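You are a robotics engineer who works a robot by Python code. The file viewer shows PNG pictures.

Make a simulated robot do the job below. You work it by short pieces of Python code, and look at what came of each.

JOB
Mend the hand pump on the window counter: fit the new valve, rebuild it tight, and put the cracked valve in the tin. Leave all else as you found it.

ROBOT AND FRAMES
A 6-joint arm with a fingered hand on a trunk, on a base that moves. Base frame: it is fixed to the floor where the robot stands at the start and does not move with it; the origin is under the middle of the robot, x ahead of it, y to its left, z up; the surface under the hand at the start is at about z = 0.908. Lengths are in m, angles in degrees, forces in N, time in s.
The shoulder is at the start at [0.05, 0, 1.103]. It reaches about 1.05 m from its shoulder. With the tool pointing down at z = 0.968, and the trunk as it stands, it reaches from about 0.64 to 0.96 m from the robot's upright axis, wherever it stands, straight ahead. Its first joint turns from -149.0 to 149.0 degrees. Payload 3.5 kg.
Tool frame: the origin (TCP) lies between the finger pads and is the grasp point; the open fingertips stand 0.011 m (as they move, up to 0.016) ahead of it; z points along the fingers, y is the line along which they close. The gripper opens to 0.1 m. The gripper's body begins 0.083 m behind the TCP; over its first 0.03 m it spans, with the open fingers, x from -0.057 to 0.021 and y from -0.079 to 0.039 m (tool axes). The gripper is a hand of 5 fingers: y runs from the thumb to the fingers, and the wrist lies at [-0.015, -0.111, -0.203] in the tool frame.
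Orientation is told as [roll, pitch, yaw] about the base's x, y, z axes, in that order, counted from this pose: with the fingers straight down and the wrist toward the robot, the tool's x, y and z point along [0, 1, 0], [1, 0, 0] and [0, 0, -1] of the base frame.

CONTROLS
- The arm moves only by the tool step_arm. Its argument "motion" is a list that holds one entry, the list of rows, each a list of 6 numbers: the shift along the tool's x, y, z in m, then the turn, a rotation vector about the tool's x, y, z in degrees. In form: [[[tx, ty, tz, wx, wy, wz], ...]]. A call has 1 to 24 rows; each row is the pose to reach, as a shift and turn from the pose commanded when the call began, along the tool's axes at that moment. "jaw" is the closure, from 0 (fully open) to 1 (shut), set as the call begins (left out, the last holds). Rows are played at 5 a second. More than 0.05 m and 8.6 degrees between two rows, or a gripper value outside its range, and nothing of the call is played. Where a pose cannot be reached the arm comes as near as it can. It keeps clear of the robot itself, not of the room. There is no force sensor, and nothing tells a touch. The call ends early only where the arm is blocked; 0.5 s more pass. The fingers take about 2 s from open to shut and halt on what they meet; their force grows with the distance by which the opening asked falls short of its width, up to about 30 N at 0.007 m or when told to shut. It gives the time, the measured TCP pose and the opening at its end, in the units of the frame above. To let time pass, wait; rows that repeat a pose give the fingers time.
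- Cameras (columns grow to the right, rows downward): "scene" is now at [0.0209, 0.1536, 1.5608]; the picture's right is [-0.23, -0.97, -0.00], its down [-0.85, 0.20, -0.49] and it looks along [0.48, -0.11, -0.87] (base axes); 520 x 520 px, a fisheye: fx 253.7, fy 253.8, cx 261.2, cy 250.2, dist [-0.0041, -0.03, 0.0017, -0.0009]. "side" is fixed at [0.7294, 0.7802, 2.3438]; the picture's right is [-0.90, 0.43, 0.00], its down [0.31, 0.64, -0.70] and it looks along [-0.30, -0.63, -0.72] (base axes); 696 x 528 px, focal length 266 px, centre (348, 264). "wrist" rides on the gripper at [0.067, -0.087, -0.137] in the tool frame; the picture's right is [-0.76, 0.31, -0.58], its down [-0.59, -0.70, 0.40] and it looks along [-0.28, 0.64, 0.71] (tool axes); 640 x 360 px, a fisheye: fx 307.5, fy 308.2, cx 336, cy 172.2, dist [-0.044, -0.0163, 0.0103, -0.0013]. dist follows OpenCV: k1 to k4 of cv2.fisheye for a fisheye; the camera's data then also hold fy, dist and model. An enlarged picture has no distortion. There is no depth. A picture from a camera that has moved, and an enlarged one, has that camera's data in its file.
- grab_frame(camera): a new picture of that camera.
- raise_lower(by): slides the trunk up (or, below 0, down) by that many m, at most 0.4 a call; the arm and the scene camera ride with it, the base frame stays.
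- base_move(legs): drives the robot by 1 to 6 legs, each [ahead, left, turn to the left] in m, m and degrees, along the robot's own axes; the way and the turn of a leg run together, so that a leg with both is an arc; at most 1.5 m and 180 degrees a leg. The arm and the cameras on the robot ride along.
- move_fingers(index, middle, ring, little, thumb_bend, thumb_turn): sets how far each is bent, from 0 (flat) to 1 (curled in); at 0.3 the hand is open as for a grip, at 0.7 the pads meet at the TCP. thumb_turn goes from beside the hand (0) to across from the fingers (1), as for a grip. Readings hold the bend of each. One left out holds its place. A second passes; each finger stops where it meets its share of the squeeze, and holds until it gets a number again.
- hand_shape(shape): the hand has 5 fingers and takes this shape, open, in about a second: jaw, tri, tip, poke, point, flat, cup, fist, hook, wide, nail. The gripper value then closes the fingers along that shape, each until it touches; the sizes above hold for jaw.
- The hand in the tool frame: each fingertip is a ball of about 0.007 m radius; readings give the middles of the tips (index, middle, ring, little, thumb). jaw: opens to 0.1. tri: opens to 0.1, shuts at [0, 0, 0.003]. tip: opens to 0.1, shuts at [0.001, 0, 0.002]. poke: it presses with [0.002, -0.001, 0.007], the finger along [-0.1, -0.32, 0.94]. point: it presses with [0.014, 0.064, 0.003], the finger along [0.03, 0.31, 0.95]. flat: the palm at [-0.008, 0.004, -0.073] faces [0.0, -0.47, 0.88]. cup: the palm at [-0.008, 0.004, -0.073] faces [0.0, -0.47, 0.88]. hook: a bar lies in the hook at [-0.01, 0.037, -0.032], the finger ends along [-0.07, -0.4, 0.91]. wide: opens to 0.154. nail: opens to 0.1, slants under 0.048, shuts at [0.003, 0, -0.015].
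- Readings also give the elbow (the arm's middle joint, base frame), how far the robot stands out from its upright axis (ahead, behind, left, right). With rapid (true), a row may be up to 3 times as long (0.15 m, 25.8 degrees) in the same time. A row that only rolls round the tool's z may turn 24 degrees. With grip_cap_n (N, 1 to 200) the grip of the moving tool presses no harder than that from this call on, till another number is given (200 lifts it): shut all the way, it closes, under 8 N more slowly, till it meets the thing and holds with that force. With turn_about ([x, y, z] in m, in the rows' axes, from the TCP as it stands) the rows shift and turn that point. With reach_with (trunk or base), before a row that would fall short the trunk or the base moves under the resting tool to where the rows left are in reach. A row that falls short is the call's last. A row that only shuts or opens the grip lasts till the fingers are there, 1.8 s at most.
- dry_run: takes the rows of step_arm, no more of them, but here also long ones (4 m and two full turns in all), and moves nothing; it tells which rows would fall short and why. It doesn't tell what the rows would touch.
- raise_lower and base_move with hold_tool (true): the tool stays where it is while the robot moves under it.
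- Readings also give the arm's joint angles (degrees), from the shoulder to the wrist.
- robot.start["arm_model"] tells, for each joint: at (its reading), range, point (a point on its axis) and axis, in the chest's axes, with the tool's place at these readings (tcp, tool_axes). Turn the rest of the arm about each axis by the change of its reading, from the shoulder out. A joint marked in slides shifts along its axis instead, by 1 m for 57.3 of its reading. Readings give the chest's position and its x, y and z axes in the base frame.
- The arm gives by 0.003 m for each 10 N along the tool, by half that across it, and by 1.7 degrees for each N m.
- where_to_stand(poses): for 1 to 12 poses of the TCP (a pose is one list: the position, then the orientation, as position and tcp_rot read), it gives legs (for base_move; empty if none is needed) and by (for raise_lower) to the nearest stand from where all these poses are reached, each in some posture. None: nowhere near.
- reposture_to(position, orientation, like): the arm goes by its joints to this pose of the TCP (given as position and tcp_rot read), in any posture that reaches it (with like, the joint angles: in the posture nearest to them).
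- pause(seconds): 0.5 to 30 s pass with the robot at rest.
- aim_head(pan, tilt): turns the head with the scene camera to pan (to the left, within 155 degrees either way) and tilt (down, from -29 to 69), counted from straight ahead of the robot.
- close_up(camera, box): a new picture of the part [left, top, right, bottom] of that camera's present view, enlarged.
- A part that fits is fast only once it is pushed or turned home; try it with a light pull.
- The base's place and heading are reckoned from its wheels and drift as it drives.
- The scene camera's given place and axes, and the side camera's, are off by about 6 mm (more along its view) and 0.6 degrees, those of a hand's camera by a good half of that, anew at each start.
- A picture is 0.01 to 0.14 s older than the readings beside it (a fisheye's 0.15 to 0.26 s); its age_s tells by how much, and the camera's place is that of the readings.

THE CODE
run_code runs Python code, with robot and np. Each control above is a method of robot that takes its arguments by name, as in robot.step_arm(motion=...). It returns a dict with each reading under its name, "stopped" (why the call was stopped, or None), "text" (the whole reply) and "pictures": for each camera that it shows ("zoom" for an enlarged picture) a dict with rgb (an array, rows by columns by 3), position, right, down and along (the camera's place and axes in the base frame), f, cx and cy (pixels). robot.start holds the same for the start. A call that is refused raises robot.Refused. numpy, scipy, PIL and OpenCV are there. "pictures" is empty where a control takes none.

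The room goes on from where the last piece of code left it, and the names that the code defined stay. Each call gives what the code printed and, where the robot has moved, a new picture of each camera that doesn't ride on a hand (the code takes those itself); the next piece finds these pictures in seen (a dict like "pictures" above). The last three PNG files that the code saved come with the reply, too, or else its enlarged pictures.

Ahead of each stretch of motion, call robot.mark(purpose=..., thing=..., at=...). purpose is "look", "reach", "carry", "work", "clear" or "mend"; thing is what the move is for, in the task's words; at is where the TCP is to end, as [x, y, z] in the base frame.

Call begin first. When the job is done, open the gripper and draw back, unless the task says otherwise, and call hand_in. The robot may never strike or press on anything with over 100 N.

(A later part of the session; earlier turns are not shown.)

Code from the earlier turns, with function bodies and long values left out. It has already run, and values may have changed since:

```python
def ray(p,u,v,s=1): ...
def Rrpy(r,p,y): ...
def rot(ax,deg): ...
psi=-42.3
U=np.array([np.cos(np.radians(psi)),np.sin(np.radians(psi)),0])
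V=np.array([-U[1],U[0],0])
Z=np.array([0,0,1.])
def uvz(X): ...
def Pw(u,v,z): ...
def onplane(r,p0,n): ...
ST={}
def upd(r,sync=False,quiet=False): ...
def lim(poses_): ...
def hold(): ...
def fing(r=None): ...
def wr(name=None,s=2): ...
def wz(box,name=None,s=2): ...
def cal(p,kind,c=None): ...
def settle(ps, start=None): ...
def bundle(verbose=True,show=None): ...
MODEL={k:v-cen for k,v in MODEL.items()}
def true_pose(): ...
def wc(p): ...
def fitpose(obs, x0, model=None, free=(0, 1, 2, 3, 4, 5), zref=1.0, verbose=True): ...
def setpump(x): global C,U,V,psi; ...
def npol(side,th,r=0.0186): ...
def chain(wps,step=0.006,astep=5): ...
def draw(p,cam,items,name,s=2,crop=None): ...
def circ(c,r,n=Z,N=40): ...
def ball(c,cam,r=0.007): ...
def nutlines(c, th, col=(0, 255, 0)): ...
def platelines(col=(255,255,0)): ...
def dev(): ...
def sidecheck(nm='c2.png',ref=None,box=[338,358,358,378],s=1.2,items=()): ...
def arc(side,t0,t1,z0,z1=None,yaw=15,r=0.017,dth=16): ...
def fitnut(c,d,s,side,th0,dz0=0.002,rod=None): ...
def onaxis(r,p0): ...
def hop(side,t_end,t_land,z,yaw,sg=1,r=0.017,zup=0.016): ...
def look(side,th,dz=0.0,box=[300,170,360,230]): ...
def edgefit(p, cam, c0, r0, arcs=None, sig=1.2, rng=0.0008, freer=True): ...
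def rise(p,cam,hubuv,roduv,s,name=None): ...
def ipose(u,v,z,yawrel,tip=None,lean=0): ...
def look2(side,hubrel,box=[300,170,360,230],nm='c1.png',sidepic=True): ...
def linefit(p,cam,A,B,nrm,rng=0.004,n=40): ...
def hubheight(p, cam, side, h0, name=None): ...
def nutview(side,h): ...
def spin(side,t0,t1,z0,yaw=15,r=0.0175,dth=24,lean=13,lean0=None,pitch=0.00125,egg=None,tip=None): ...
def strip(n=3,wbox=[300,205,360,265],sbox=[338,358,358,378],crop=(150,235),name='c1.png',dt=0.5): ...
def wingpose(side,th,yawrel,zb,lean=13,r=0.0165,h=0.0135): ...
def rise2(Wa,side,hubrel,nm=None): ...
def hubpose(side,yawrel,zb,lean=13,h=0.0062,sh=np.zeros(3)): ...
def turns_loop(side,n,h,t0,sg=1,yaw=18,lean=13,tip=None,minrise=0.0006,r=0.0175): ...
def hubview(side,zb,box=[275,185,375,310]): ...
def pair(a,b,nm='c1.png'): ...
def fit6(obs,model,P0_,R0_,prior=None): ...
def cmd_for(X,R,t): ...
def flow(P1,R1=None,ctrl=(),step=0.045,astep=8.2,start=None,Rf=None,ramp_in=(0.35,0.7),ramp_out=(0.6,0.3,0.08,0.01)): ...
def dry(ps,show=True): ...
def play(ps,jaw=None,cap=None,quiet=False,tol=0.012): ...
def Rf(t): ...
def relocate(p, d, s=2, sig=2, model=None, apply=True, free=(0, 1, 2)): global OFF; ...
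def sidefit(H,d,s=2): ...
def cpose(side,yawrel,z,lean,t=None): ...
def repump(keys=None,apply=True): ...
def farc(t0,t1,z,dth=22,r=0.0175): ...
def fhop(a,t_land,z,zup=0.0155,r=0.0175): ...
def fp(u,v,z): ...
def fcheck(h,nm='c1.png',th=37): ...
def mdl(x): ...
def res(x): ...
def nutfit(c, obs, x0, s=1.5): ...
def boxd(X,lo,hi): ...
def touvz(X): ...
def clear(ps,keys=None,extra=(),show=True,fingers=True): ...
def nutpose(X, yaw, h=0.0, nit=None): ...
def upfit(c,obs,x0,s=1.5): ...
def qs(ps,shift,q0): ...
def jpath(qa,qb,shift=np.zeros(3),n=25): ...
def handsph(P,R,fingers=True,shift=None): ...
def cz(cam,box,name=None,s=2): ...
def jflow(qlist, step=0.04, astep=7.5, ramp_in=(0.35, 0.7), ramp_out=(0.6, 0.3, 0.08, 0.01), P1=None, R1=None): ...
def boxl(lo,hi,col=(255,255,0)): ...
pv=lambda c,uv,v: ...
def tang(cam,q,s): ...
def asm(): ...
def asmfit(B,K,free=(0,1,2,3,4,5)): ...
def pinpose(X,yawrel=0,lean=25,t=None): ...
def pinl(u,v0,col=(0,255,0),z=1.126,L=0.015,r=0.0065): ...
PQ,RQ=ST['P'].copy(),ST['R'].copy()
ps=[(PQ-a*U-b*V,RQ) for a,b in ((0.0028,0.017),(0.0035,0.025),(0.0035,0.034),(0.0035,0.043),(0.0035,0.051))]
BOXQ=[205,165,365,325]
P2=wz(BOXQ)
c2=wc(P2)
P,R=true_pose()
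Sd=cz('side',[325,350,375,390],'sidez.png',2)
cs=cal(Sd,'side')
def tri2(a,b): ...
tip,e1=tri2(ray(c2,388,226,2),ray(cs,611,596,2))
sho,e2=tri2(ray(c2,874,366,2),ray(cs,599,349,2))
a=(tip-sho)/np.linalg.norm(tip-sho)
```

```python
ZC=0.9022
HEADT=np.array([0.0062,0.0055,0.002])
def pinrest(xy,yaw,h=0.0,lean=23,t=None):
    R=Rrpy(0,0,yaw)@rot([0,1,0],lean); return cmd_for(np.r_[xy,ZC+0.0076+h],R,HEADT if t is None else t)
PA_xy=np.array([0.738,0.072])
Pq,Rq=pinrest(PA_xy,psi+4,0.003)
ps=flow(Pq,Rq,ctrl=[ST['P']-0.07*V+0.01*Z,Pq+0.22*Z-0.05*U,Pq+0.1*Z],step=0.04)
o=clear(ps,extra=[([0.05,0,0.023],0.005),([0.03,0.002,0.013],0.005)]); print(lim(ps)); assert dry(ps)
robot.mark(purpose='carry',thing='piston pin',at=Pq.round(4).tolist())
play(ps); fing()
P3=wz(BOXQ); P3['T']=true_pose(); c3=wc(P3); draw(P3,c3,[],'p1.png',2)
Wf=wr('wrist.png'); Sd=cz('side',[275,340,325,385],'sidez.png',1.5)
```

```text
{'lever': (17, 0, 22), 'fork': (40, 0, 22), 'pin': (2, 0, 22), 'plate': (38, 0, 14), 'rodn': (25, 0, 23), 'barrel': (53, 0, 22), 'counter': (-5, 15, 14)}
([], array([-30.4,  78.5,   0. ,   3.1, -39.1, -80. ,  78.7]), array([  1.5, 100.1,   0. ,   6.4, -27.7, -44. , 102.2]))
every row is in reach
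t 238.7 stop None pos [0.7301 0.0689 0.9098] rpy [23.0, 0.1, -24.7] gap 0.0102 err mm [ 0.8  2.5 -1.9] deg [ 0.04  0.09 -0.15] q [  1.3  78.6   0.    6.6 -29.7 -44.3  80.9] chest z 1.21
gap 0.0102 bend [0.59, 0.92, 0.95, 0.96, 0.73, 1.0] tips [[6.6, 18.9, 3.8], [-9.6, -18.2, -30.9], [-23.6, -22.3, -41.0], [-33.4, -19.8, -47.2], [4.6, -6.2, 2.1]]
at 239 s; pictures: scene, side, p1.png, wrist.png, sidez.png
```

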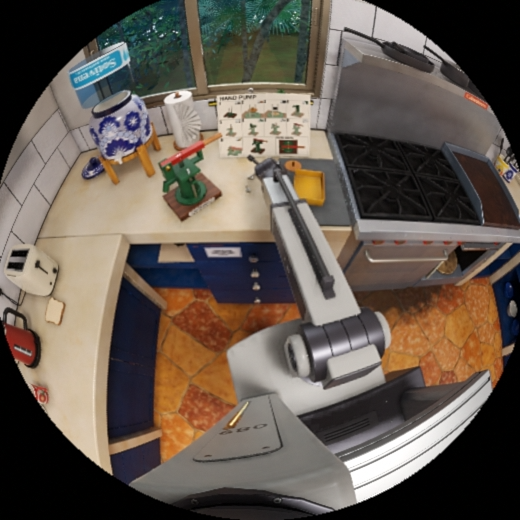

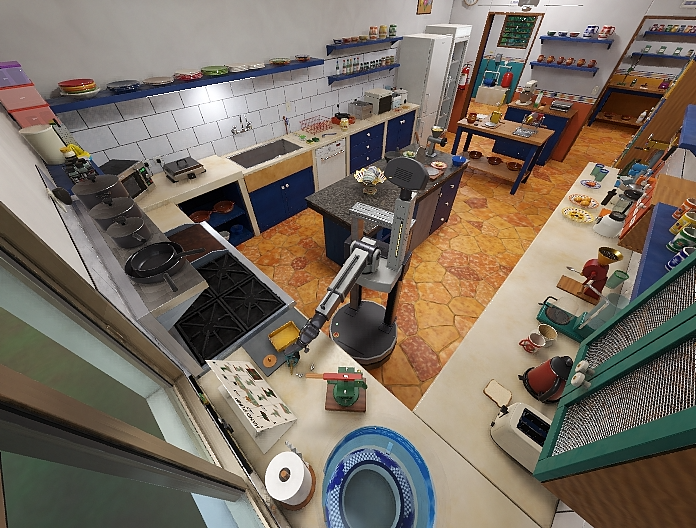

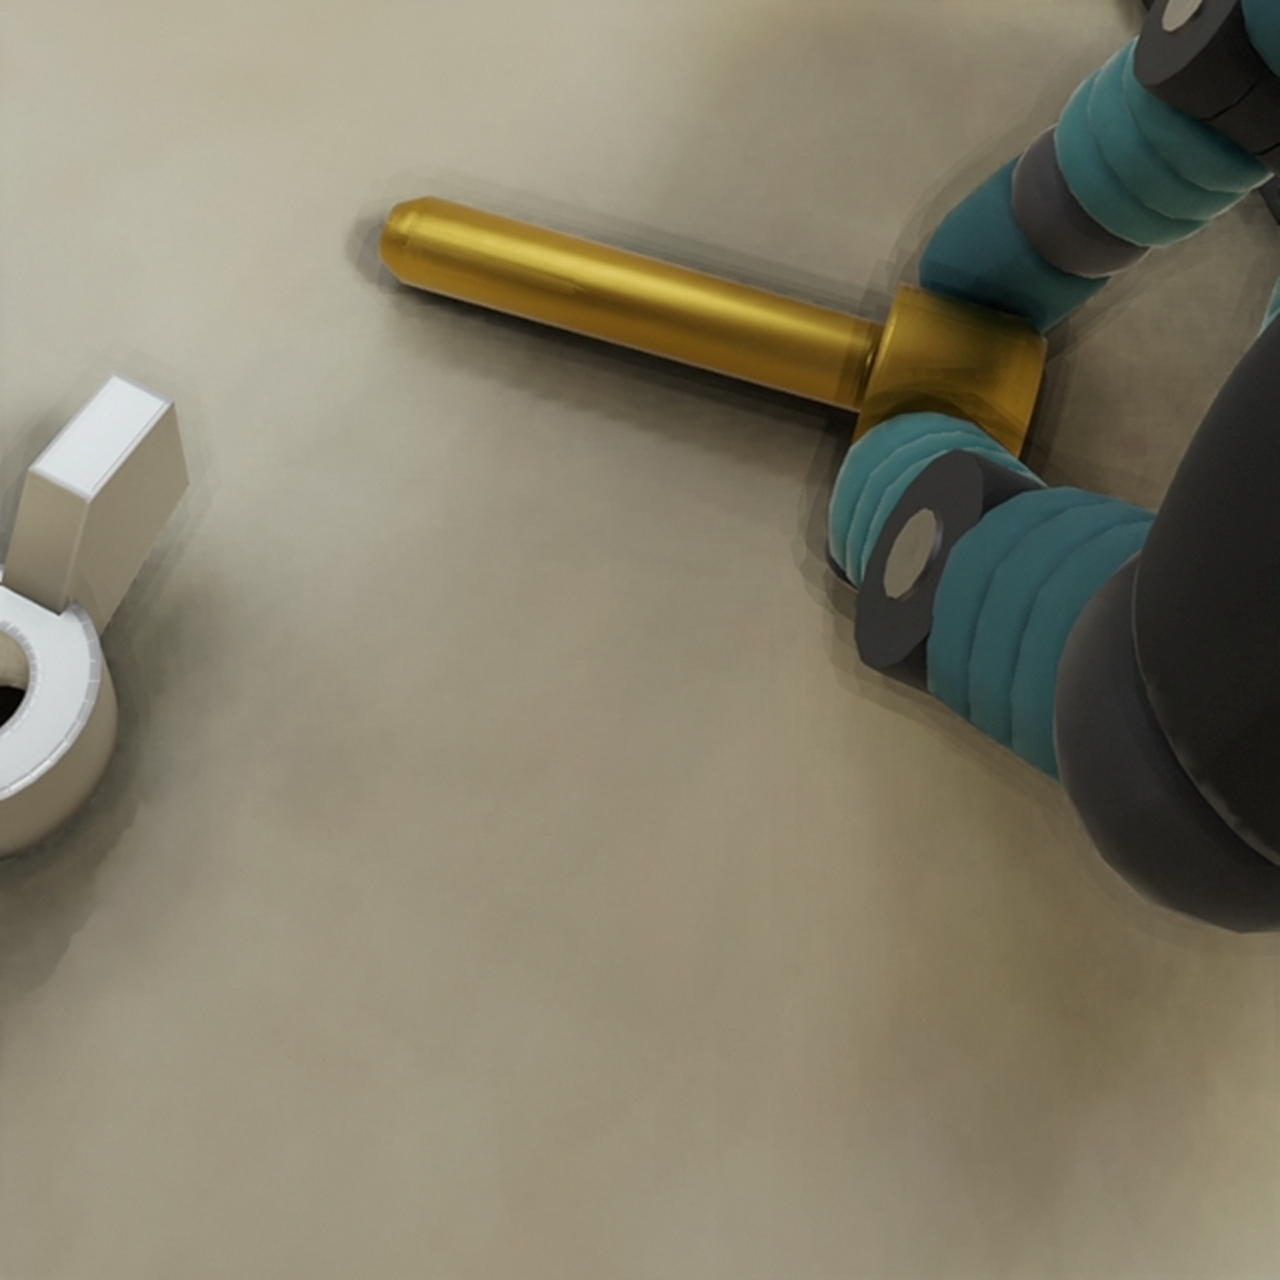

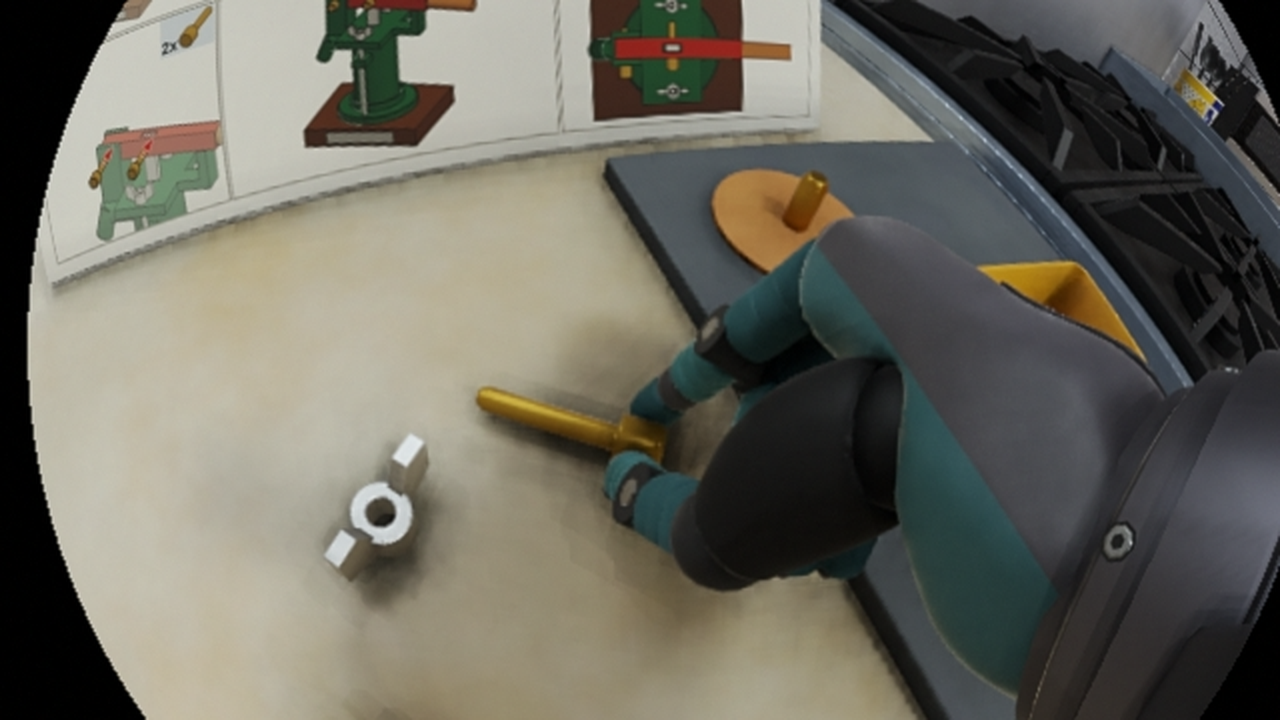

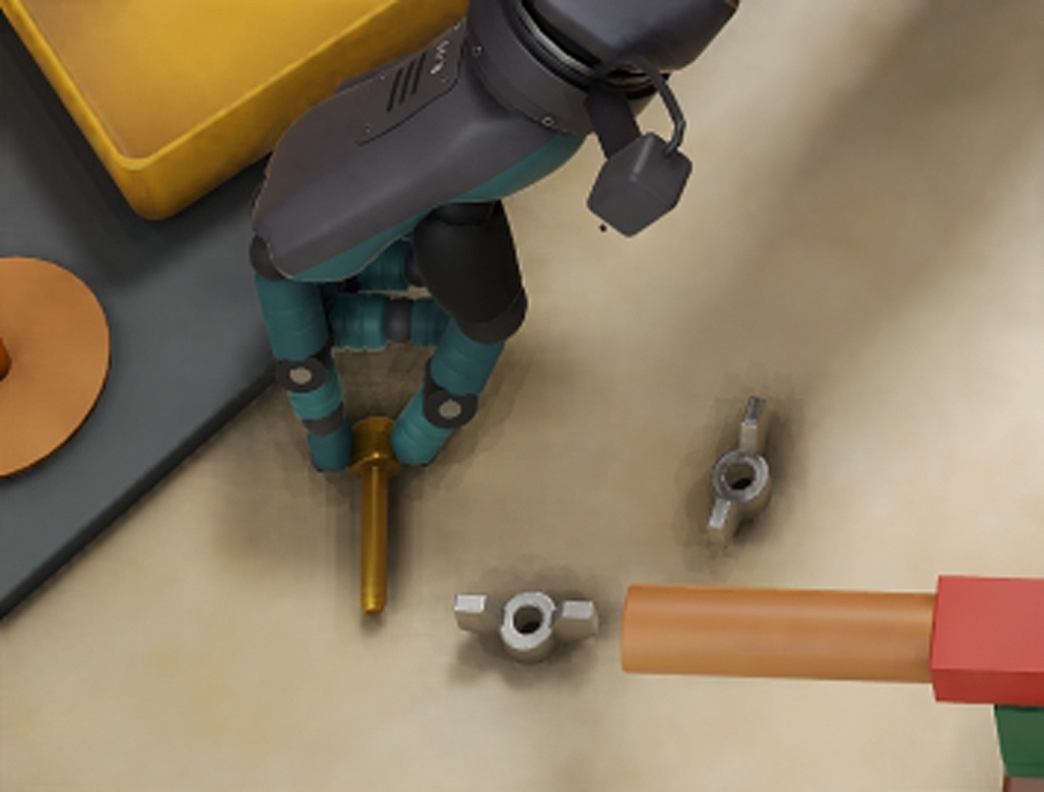

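```python
PAPOSE=(ST['P'].copy(),ST['R'].copy())
robot.mark(purpose='clear',thing='piston pin',at=ST['P'].round(4).tolist())
r=upd(robot.move_fingers(index=0.53,thumb_bend=0.62,thumb_turn=0.96)); fing()
P3=wz(BOXQ); P3['T']=true_pose(); c3=wc(P3); draw(P3,c3,[],'p1.png',2)
Sd=cz('side',[275,340,325,385],'sidez.png',1.5)
```

```text
t 240.0 stop None pos [0.7298 0.069  0.9101] rpy [22.9, 0.0, -24.5] gap 0.0292 err mm [ 0.5  2.6 -1.6] deg [-0.09  0.04  0.05] q [  1.3  78.6   0.    6.6 -29.6 -44.3  80.8] chest z 1.21
gap 0.0292 bend [0.52, 0.92, 0.95, 0.96, 0.63, 0.99] tips [[6.5, 27.9, 3.9], [-9.6, -18.2, -30.9], [-23.6, -22.3, -41.0], [-33.4, -19.8, -47.2], [4.2, -16.8, 3.0]]
at 240 s; pictures: scene, side, p1.png, sidez.png
```

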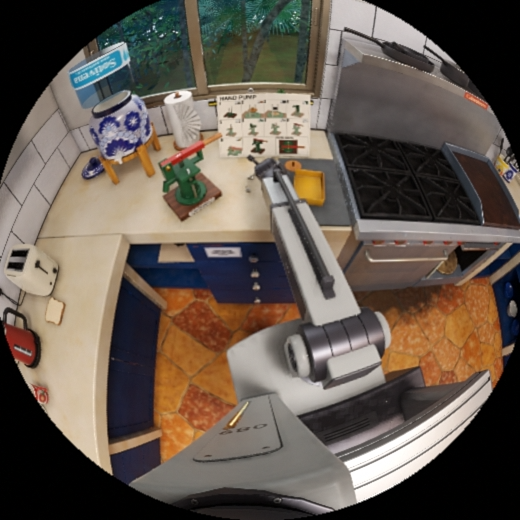

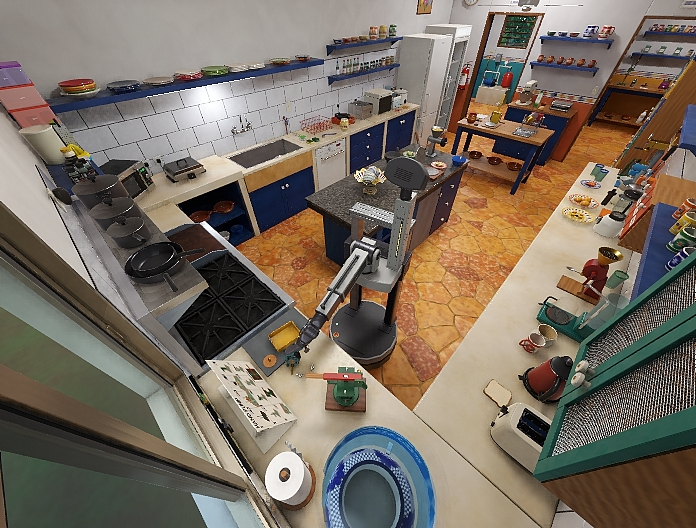

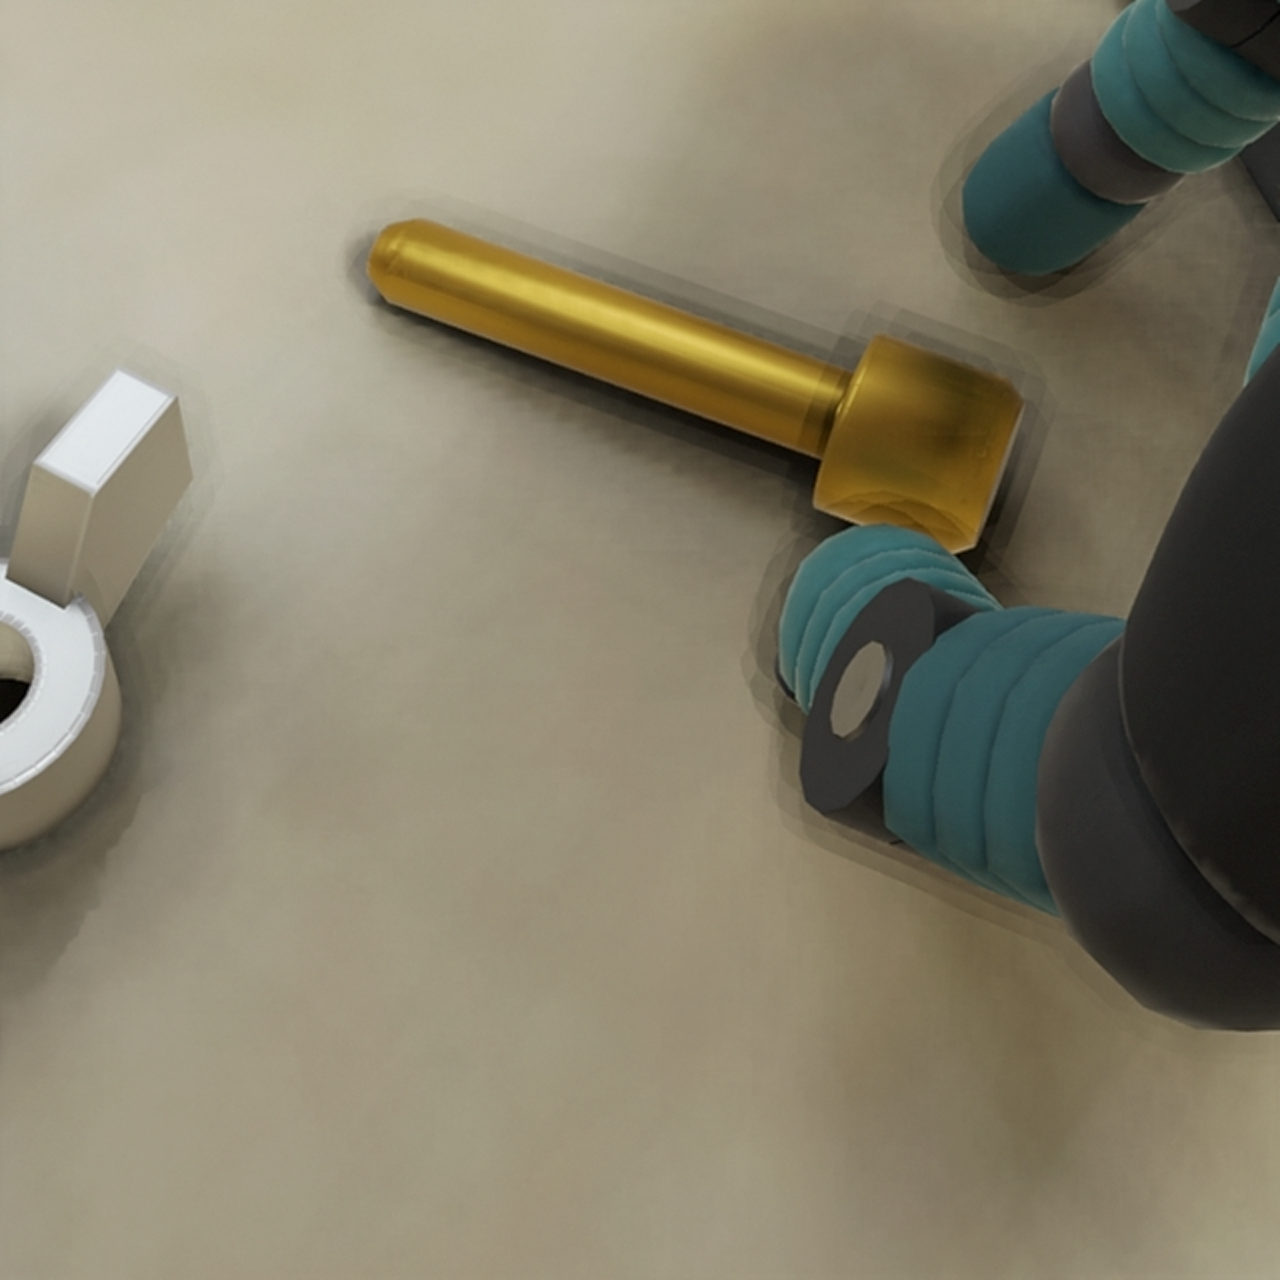

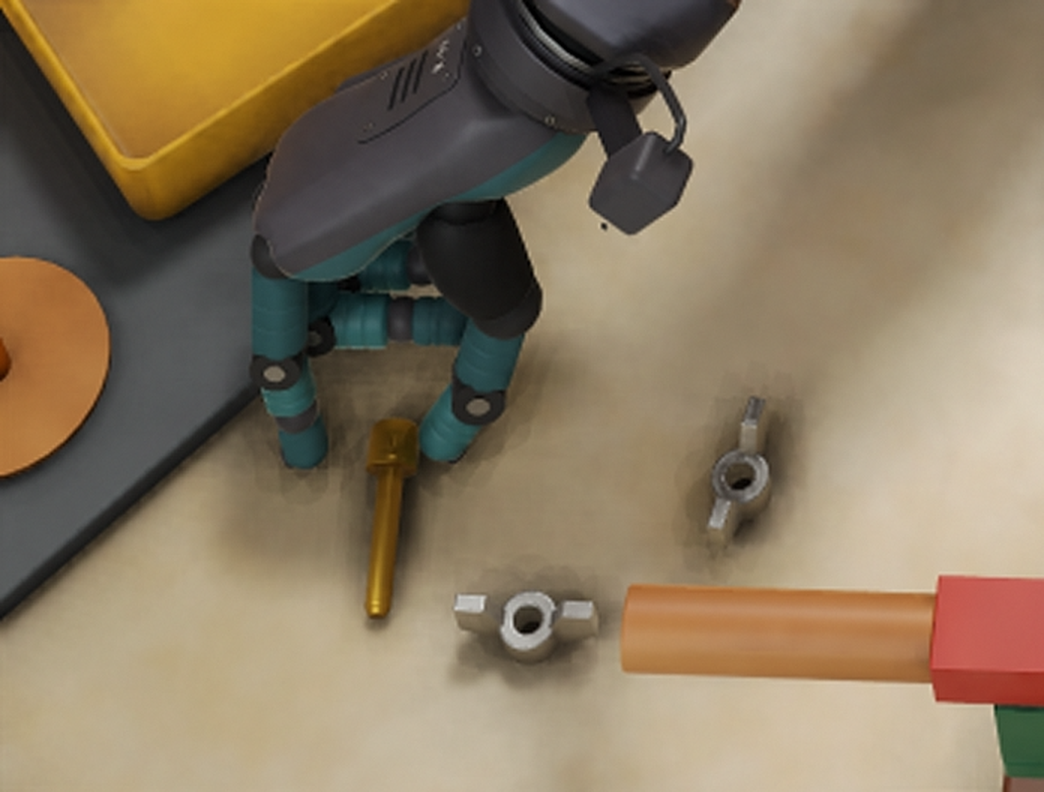

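```python
PINT=np.array([0.0055,0.0055,0.003])
XP1=Pw(-0.0585,-0.0272,1.1265)
Pp,Rp=pinpose(XP1+0.020*Z-0.008*V)
ps=flow(Pp,Rp,ctrl=[ST['P']+0.05*Z-0.012*U,ST['P']+0.25*Z-0.05*U,Pp+0.08*Z-0.06*V],step=0.042,ramp_in=(0.12,0.35,0.7))
o=clear(ps); print(lim(ps)); assert dry(ps)
robot.mark(purpose='reach',thing='pivot pin',at=pinpose(XP1)[0].round(4).tolist())
play(ps); fing()
P1=wz([205,140,365,330]); P1['T']=true_pose(); c1=wc(P1)
draw(P1,c1,pinl(-0.0585,-0.0195,L=0.0136,r=0.0076,z=1.1265)+platelines()+[([Pw(*MODEL[k])],(255,0,255)) for k in('slot_hn','slot_pf','rodn','rodf','lev_pn','lev_pf')],'p1.png',2)
Sd=cz('side',[275,340,325,385],'sidez.png',1.5)
```

```text
{'lever': (13, 17, 14), 'fork': (-3, 17, 14), 'pin': (45, 17, 9), 'plate': (59, 17, 14), 'counter': (-1, 0, 14)}
([], array([-36.1,  78.9,   0. ,   4.1, -40.7, -85.3,  80.2]), array([  1.4, 104.1,   0. ,   8.7, -28.6, -44.4, 106.1]))
every row is in reach
t 244.7 stop None pos [0.4511 0.3311 1.146 ] rpy [24.9, -0.1, -28.4] gap 0.0321 err mm [-1.5  1.1 -0.4] deg [-0.14 -0.04  0.15] q [-36.1 100.5   0.    8.6 -40.6 -84.2 106. ] chest z 1.2104
gap 0.0321 bend [0.52, 0.92, 0.95, 0.96, 0.62, 0.98] tips [[6.5, 27.9, 3.9], [-9.6, -18.2, -30.9], [-23.6, -22.3, -41.0], [-33.4, -19.8, -47.2], [4.9, -19.0, 3.2]]
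at 245 s; pictures: scene, side, p1.png, sidez.png
```

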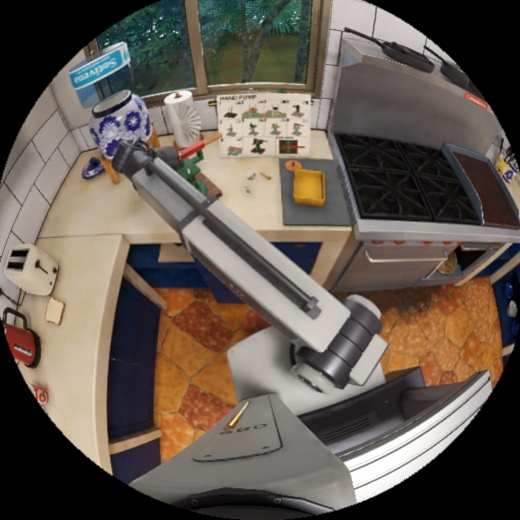

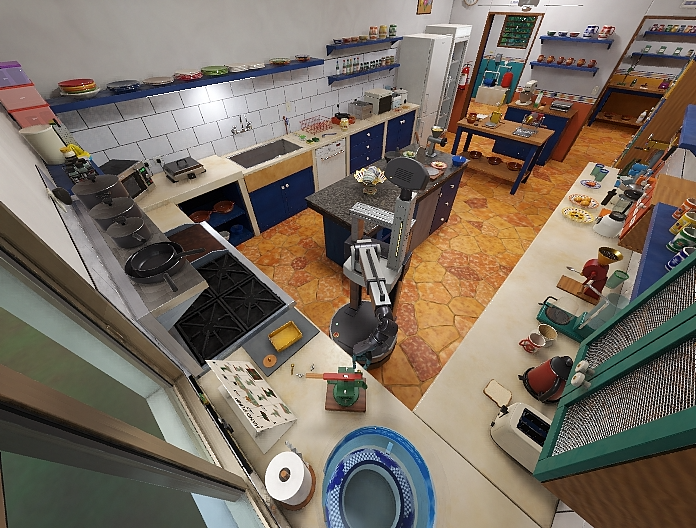

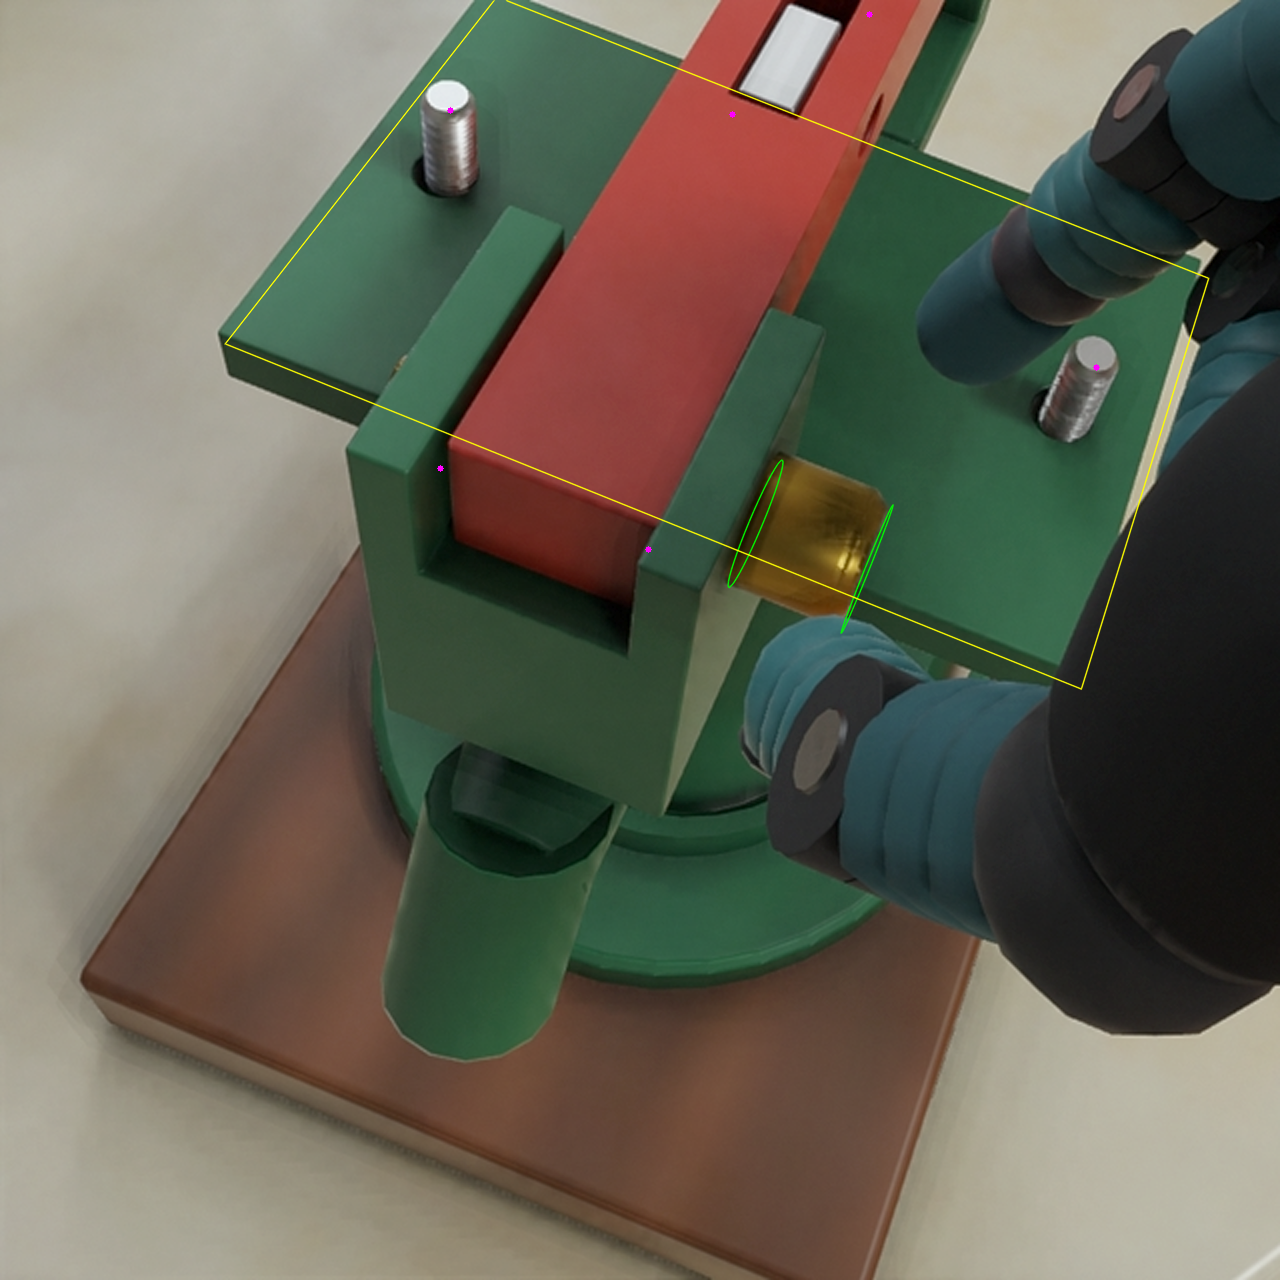

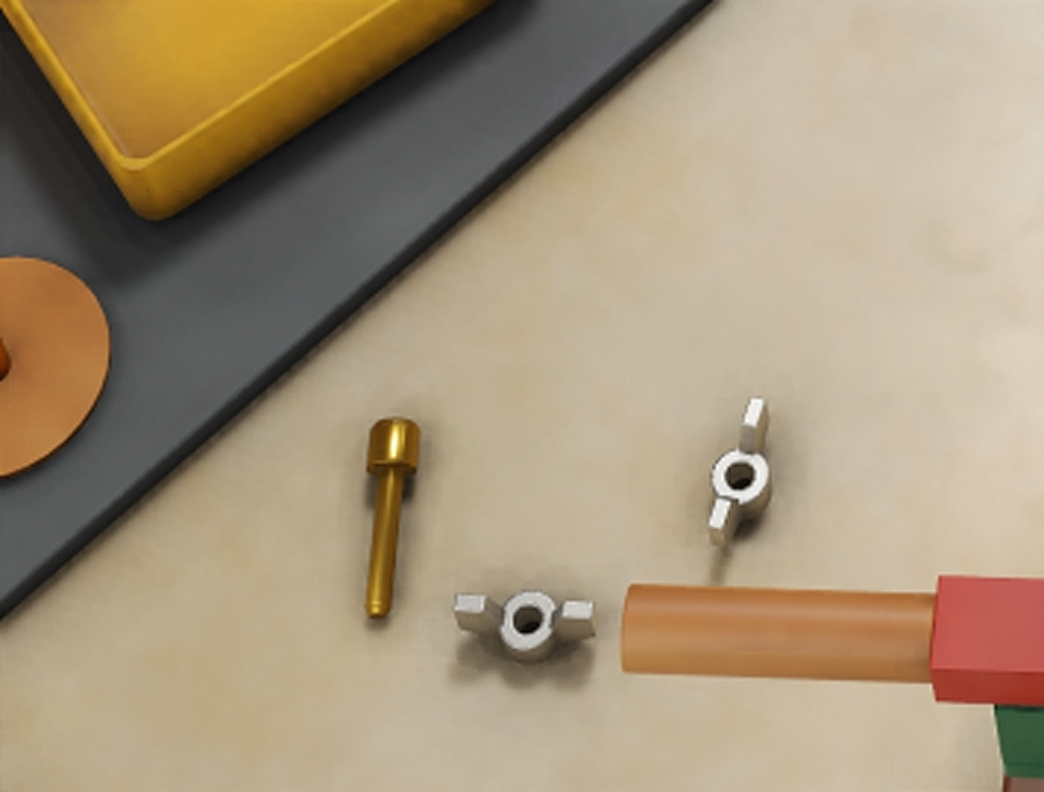

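```python
XP1=Pw(-0.0585,-0.0272,1.127)
Pp,Rp=pinpose(XP1)
play(flow(Pp,Rp,ctrl=[Pp+0.006*Z-0.005*V],step=0.008)); fing()
BOXQ=[215,175,355,315]
Pa=wz(BOXQ); Pa['T']=true_pose(); c2=wc(Pa); P,R=true_pose()
draw(Pa,c2,pinl(-0.0585,-0.0195,L=0.0136,r=0.0076,z=1.1265)+[(ball(P+R@t,c2),(255,0,255)) for t in Pa['tips'][[0,4]]],'p0.png',1.5)
P0m=ST['Pm'].copy()
r=upd(robot.move_fingers(index=0.635,thumb_bend=0.69,thumb_turn=0.96)); fing()
print('hand shift in tool axes mm',(ST['R'].T@(ST['Pm']-P0m)*1000).round(1))
P2=wz(BOXQ); P2['T']=true_pose(); c2=wc(P2)
draw(P2,c2,[(ball(P+R@t,c2),(255,0,255)) for t in P2['tips'][[0,4]]],'p1.png',1.5)
```

```text
t 246.4 stop None pos [0.4552 0.3369 1.126 ] rpy [24.9, -0.1, -28.4] gap 0.0321 err mm [-1.2 -0.1 -0.9] deg [-0.14 -0.04  0.15] q [-35.9  98.6   0.    8.9 -40.7 -82.6 107.2] chest z 1.2104
gap 0.0321 bend [0.52, 0.92, 0.95, 0.96, 0.62, 0.98] tips [[6.5, 27.9, 3.9], [-9.6, -18.2, -30.9], [-23.6, -22.3, -41.0], [-33.4, -19.8, -47.2], [4.9, -19.0, 3.2]]
t 247.7 stop None pos [0.4566 0.3354 1.1273] rpy [24.9, 0.0, -28.6] gap 0.0123 err mm [ 0.2 -1.6  0.4] deg [-0.09  0.05 -0.05] q [-35.9  98.6   0.    8.9 -40.7 -82.7 107.2] chest z 1.2104
gap 0.0123 bend [0.62, 0.92, 0.95, 0.96, 0.68, 0.99] tips [[7.5, 16.3, 3.6], [-9.6, -18.2, -30.9], [-23.6, -22.3, -41.0], [-33.4, -19.8, -47.2], [5.2, -10.8, 3.4]]
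hand shift in tool axes mm [-0.   1.9 -1.5]
at 248 s; pictures: scene, side, p0.png, p1.png
```

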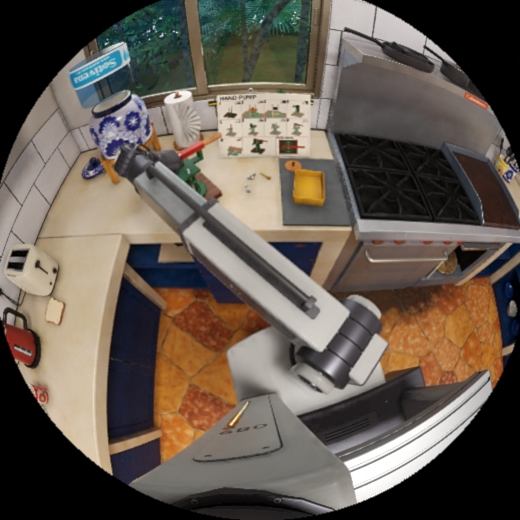

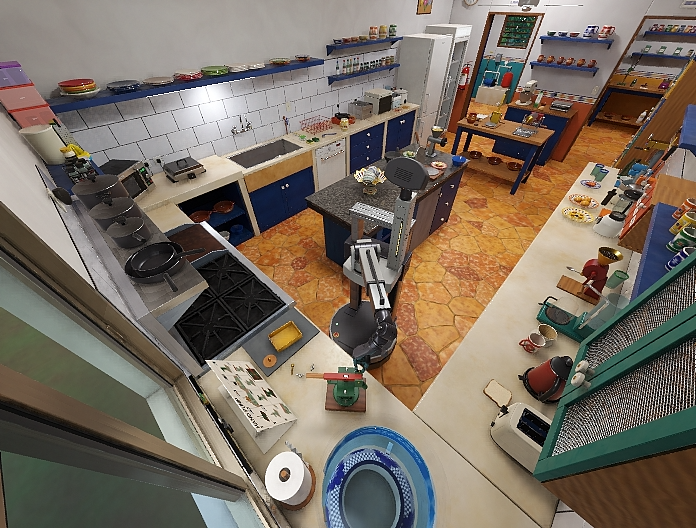

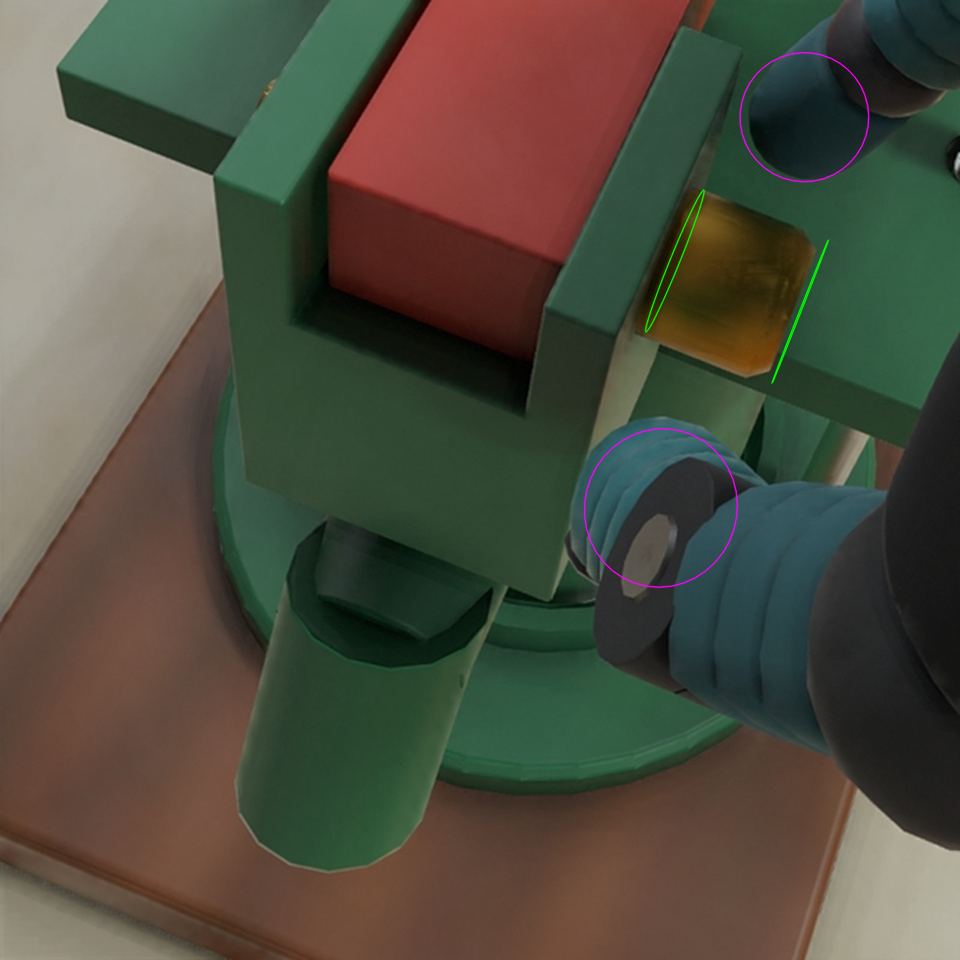

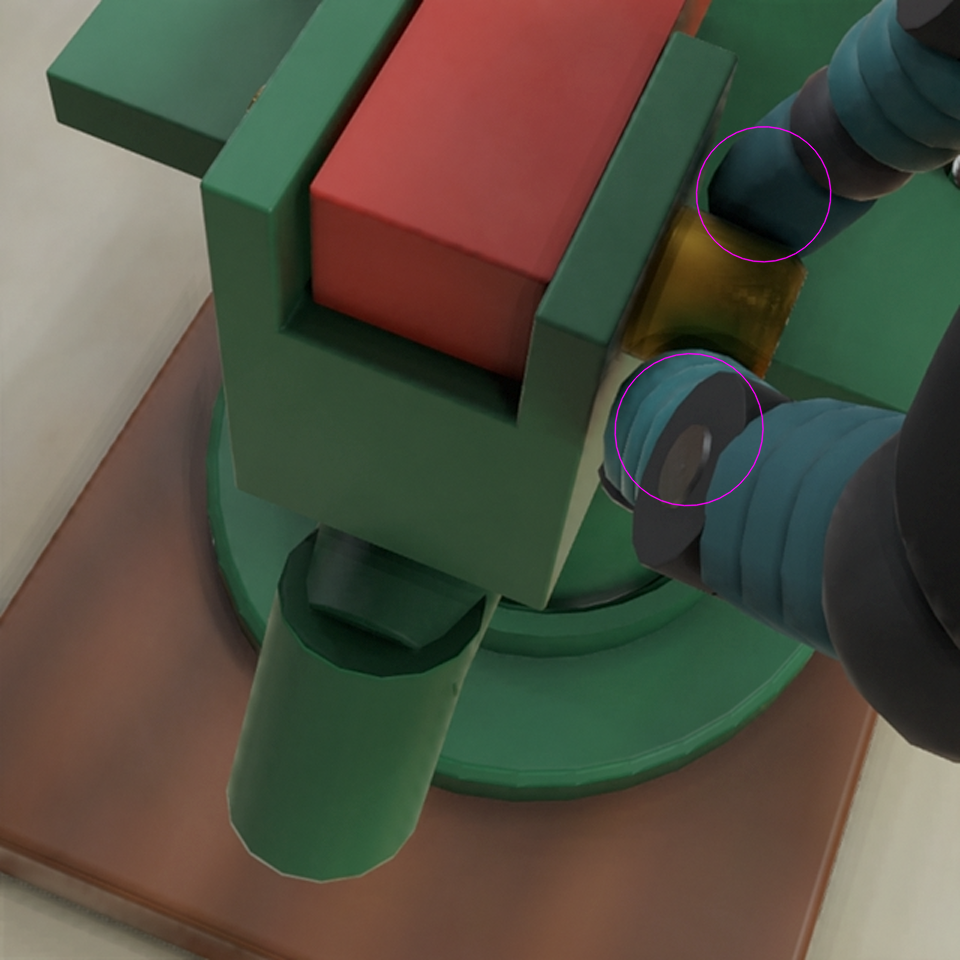

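```python
PQ,RQ=ST['P'].copy(),ST['R'].copy()
robot.mark(purpose='work',thing='pivot pin',at=(PQ-0.052*V).round(4).tolist())
ps=[(PQ+a*U-b*V,RQ) for a,b in ((0.0008,0.002),(0.0012,0.006),(0.0012,0.012),(0.001,0.020),(0.001,0.029),(0.001,0.038),(0.001,0.046),(0.001,0.052))]
play(settle(ps)); fing()
BOXQ=[205,165,365,325]
P2=wz(BOXQ); P2['T']=true_pose(); c2=wc(P2); P,R=true_pose()
draw(P2,c2,[],'p1.png',2)
Sd=cz('side',[330,350,380,390],'sidez.png',2)
```

```text
t 250.1 stop None pos [0.4321 0.2914 1.1262] rpy [25.0, 0.0, -28.4] gap 0.0116 err mm [-0.4  0.5 -0.7] deg [ 0.   -0.    0.15] q [-36.7  99.3   0.    6.  -40.8 -83.6 107.2] chest z 1.2104
gap 0.0116 bend [0.64, 0.92, 0.95, 0.96, 0.67, 1.0] tips [[6.4, 15.4, 4.1], [-10.3, -18.7, -30.9], [-23.6, -22.3, -41.0], [-33.4, -19.8, -47.2], [3.7, -11.6, 3.0]]
at 250 s; pictures: scene, side, p1.png, sidez.png
```

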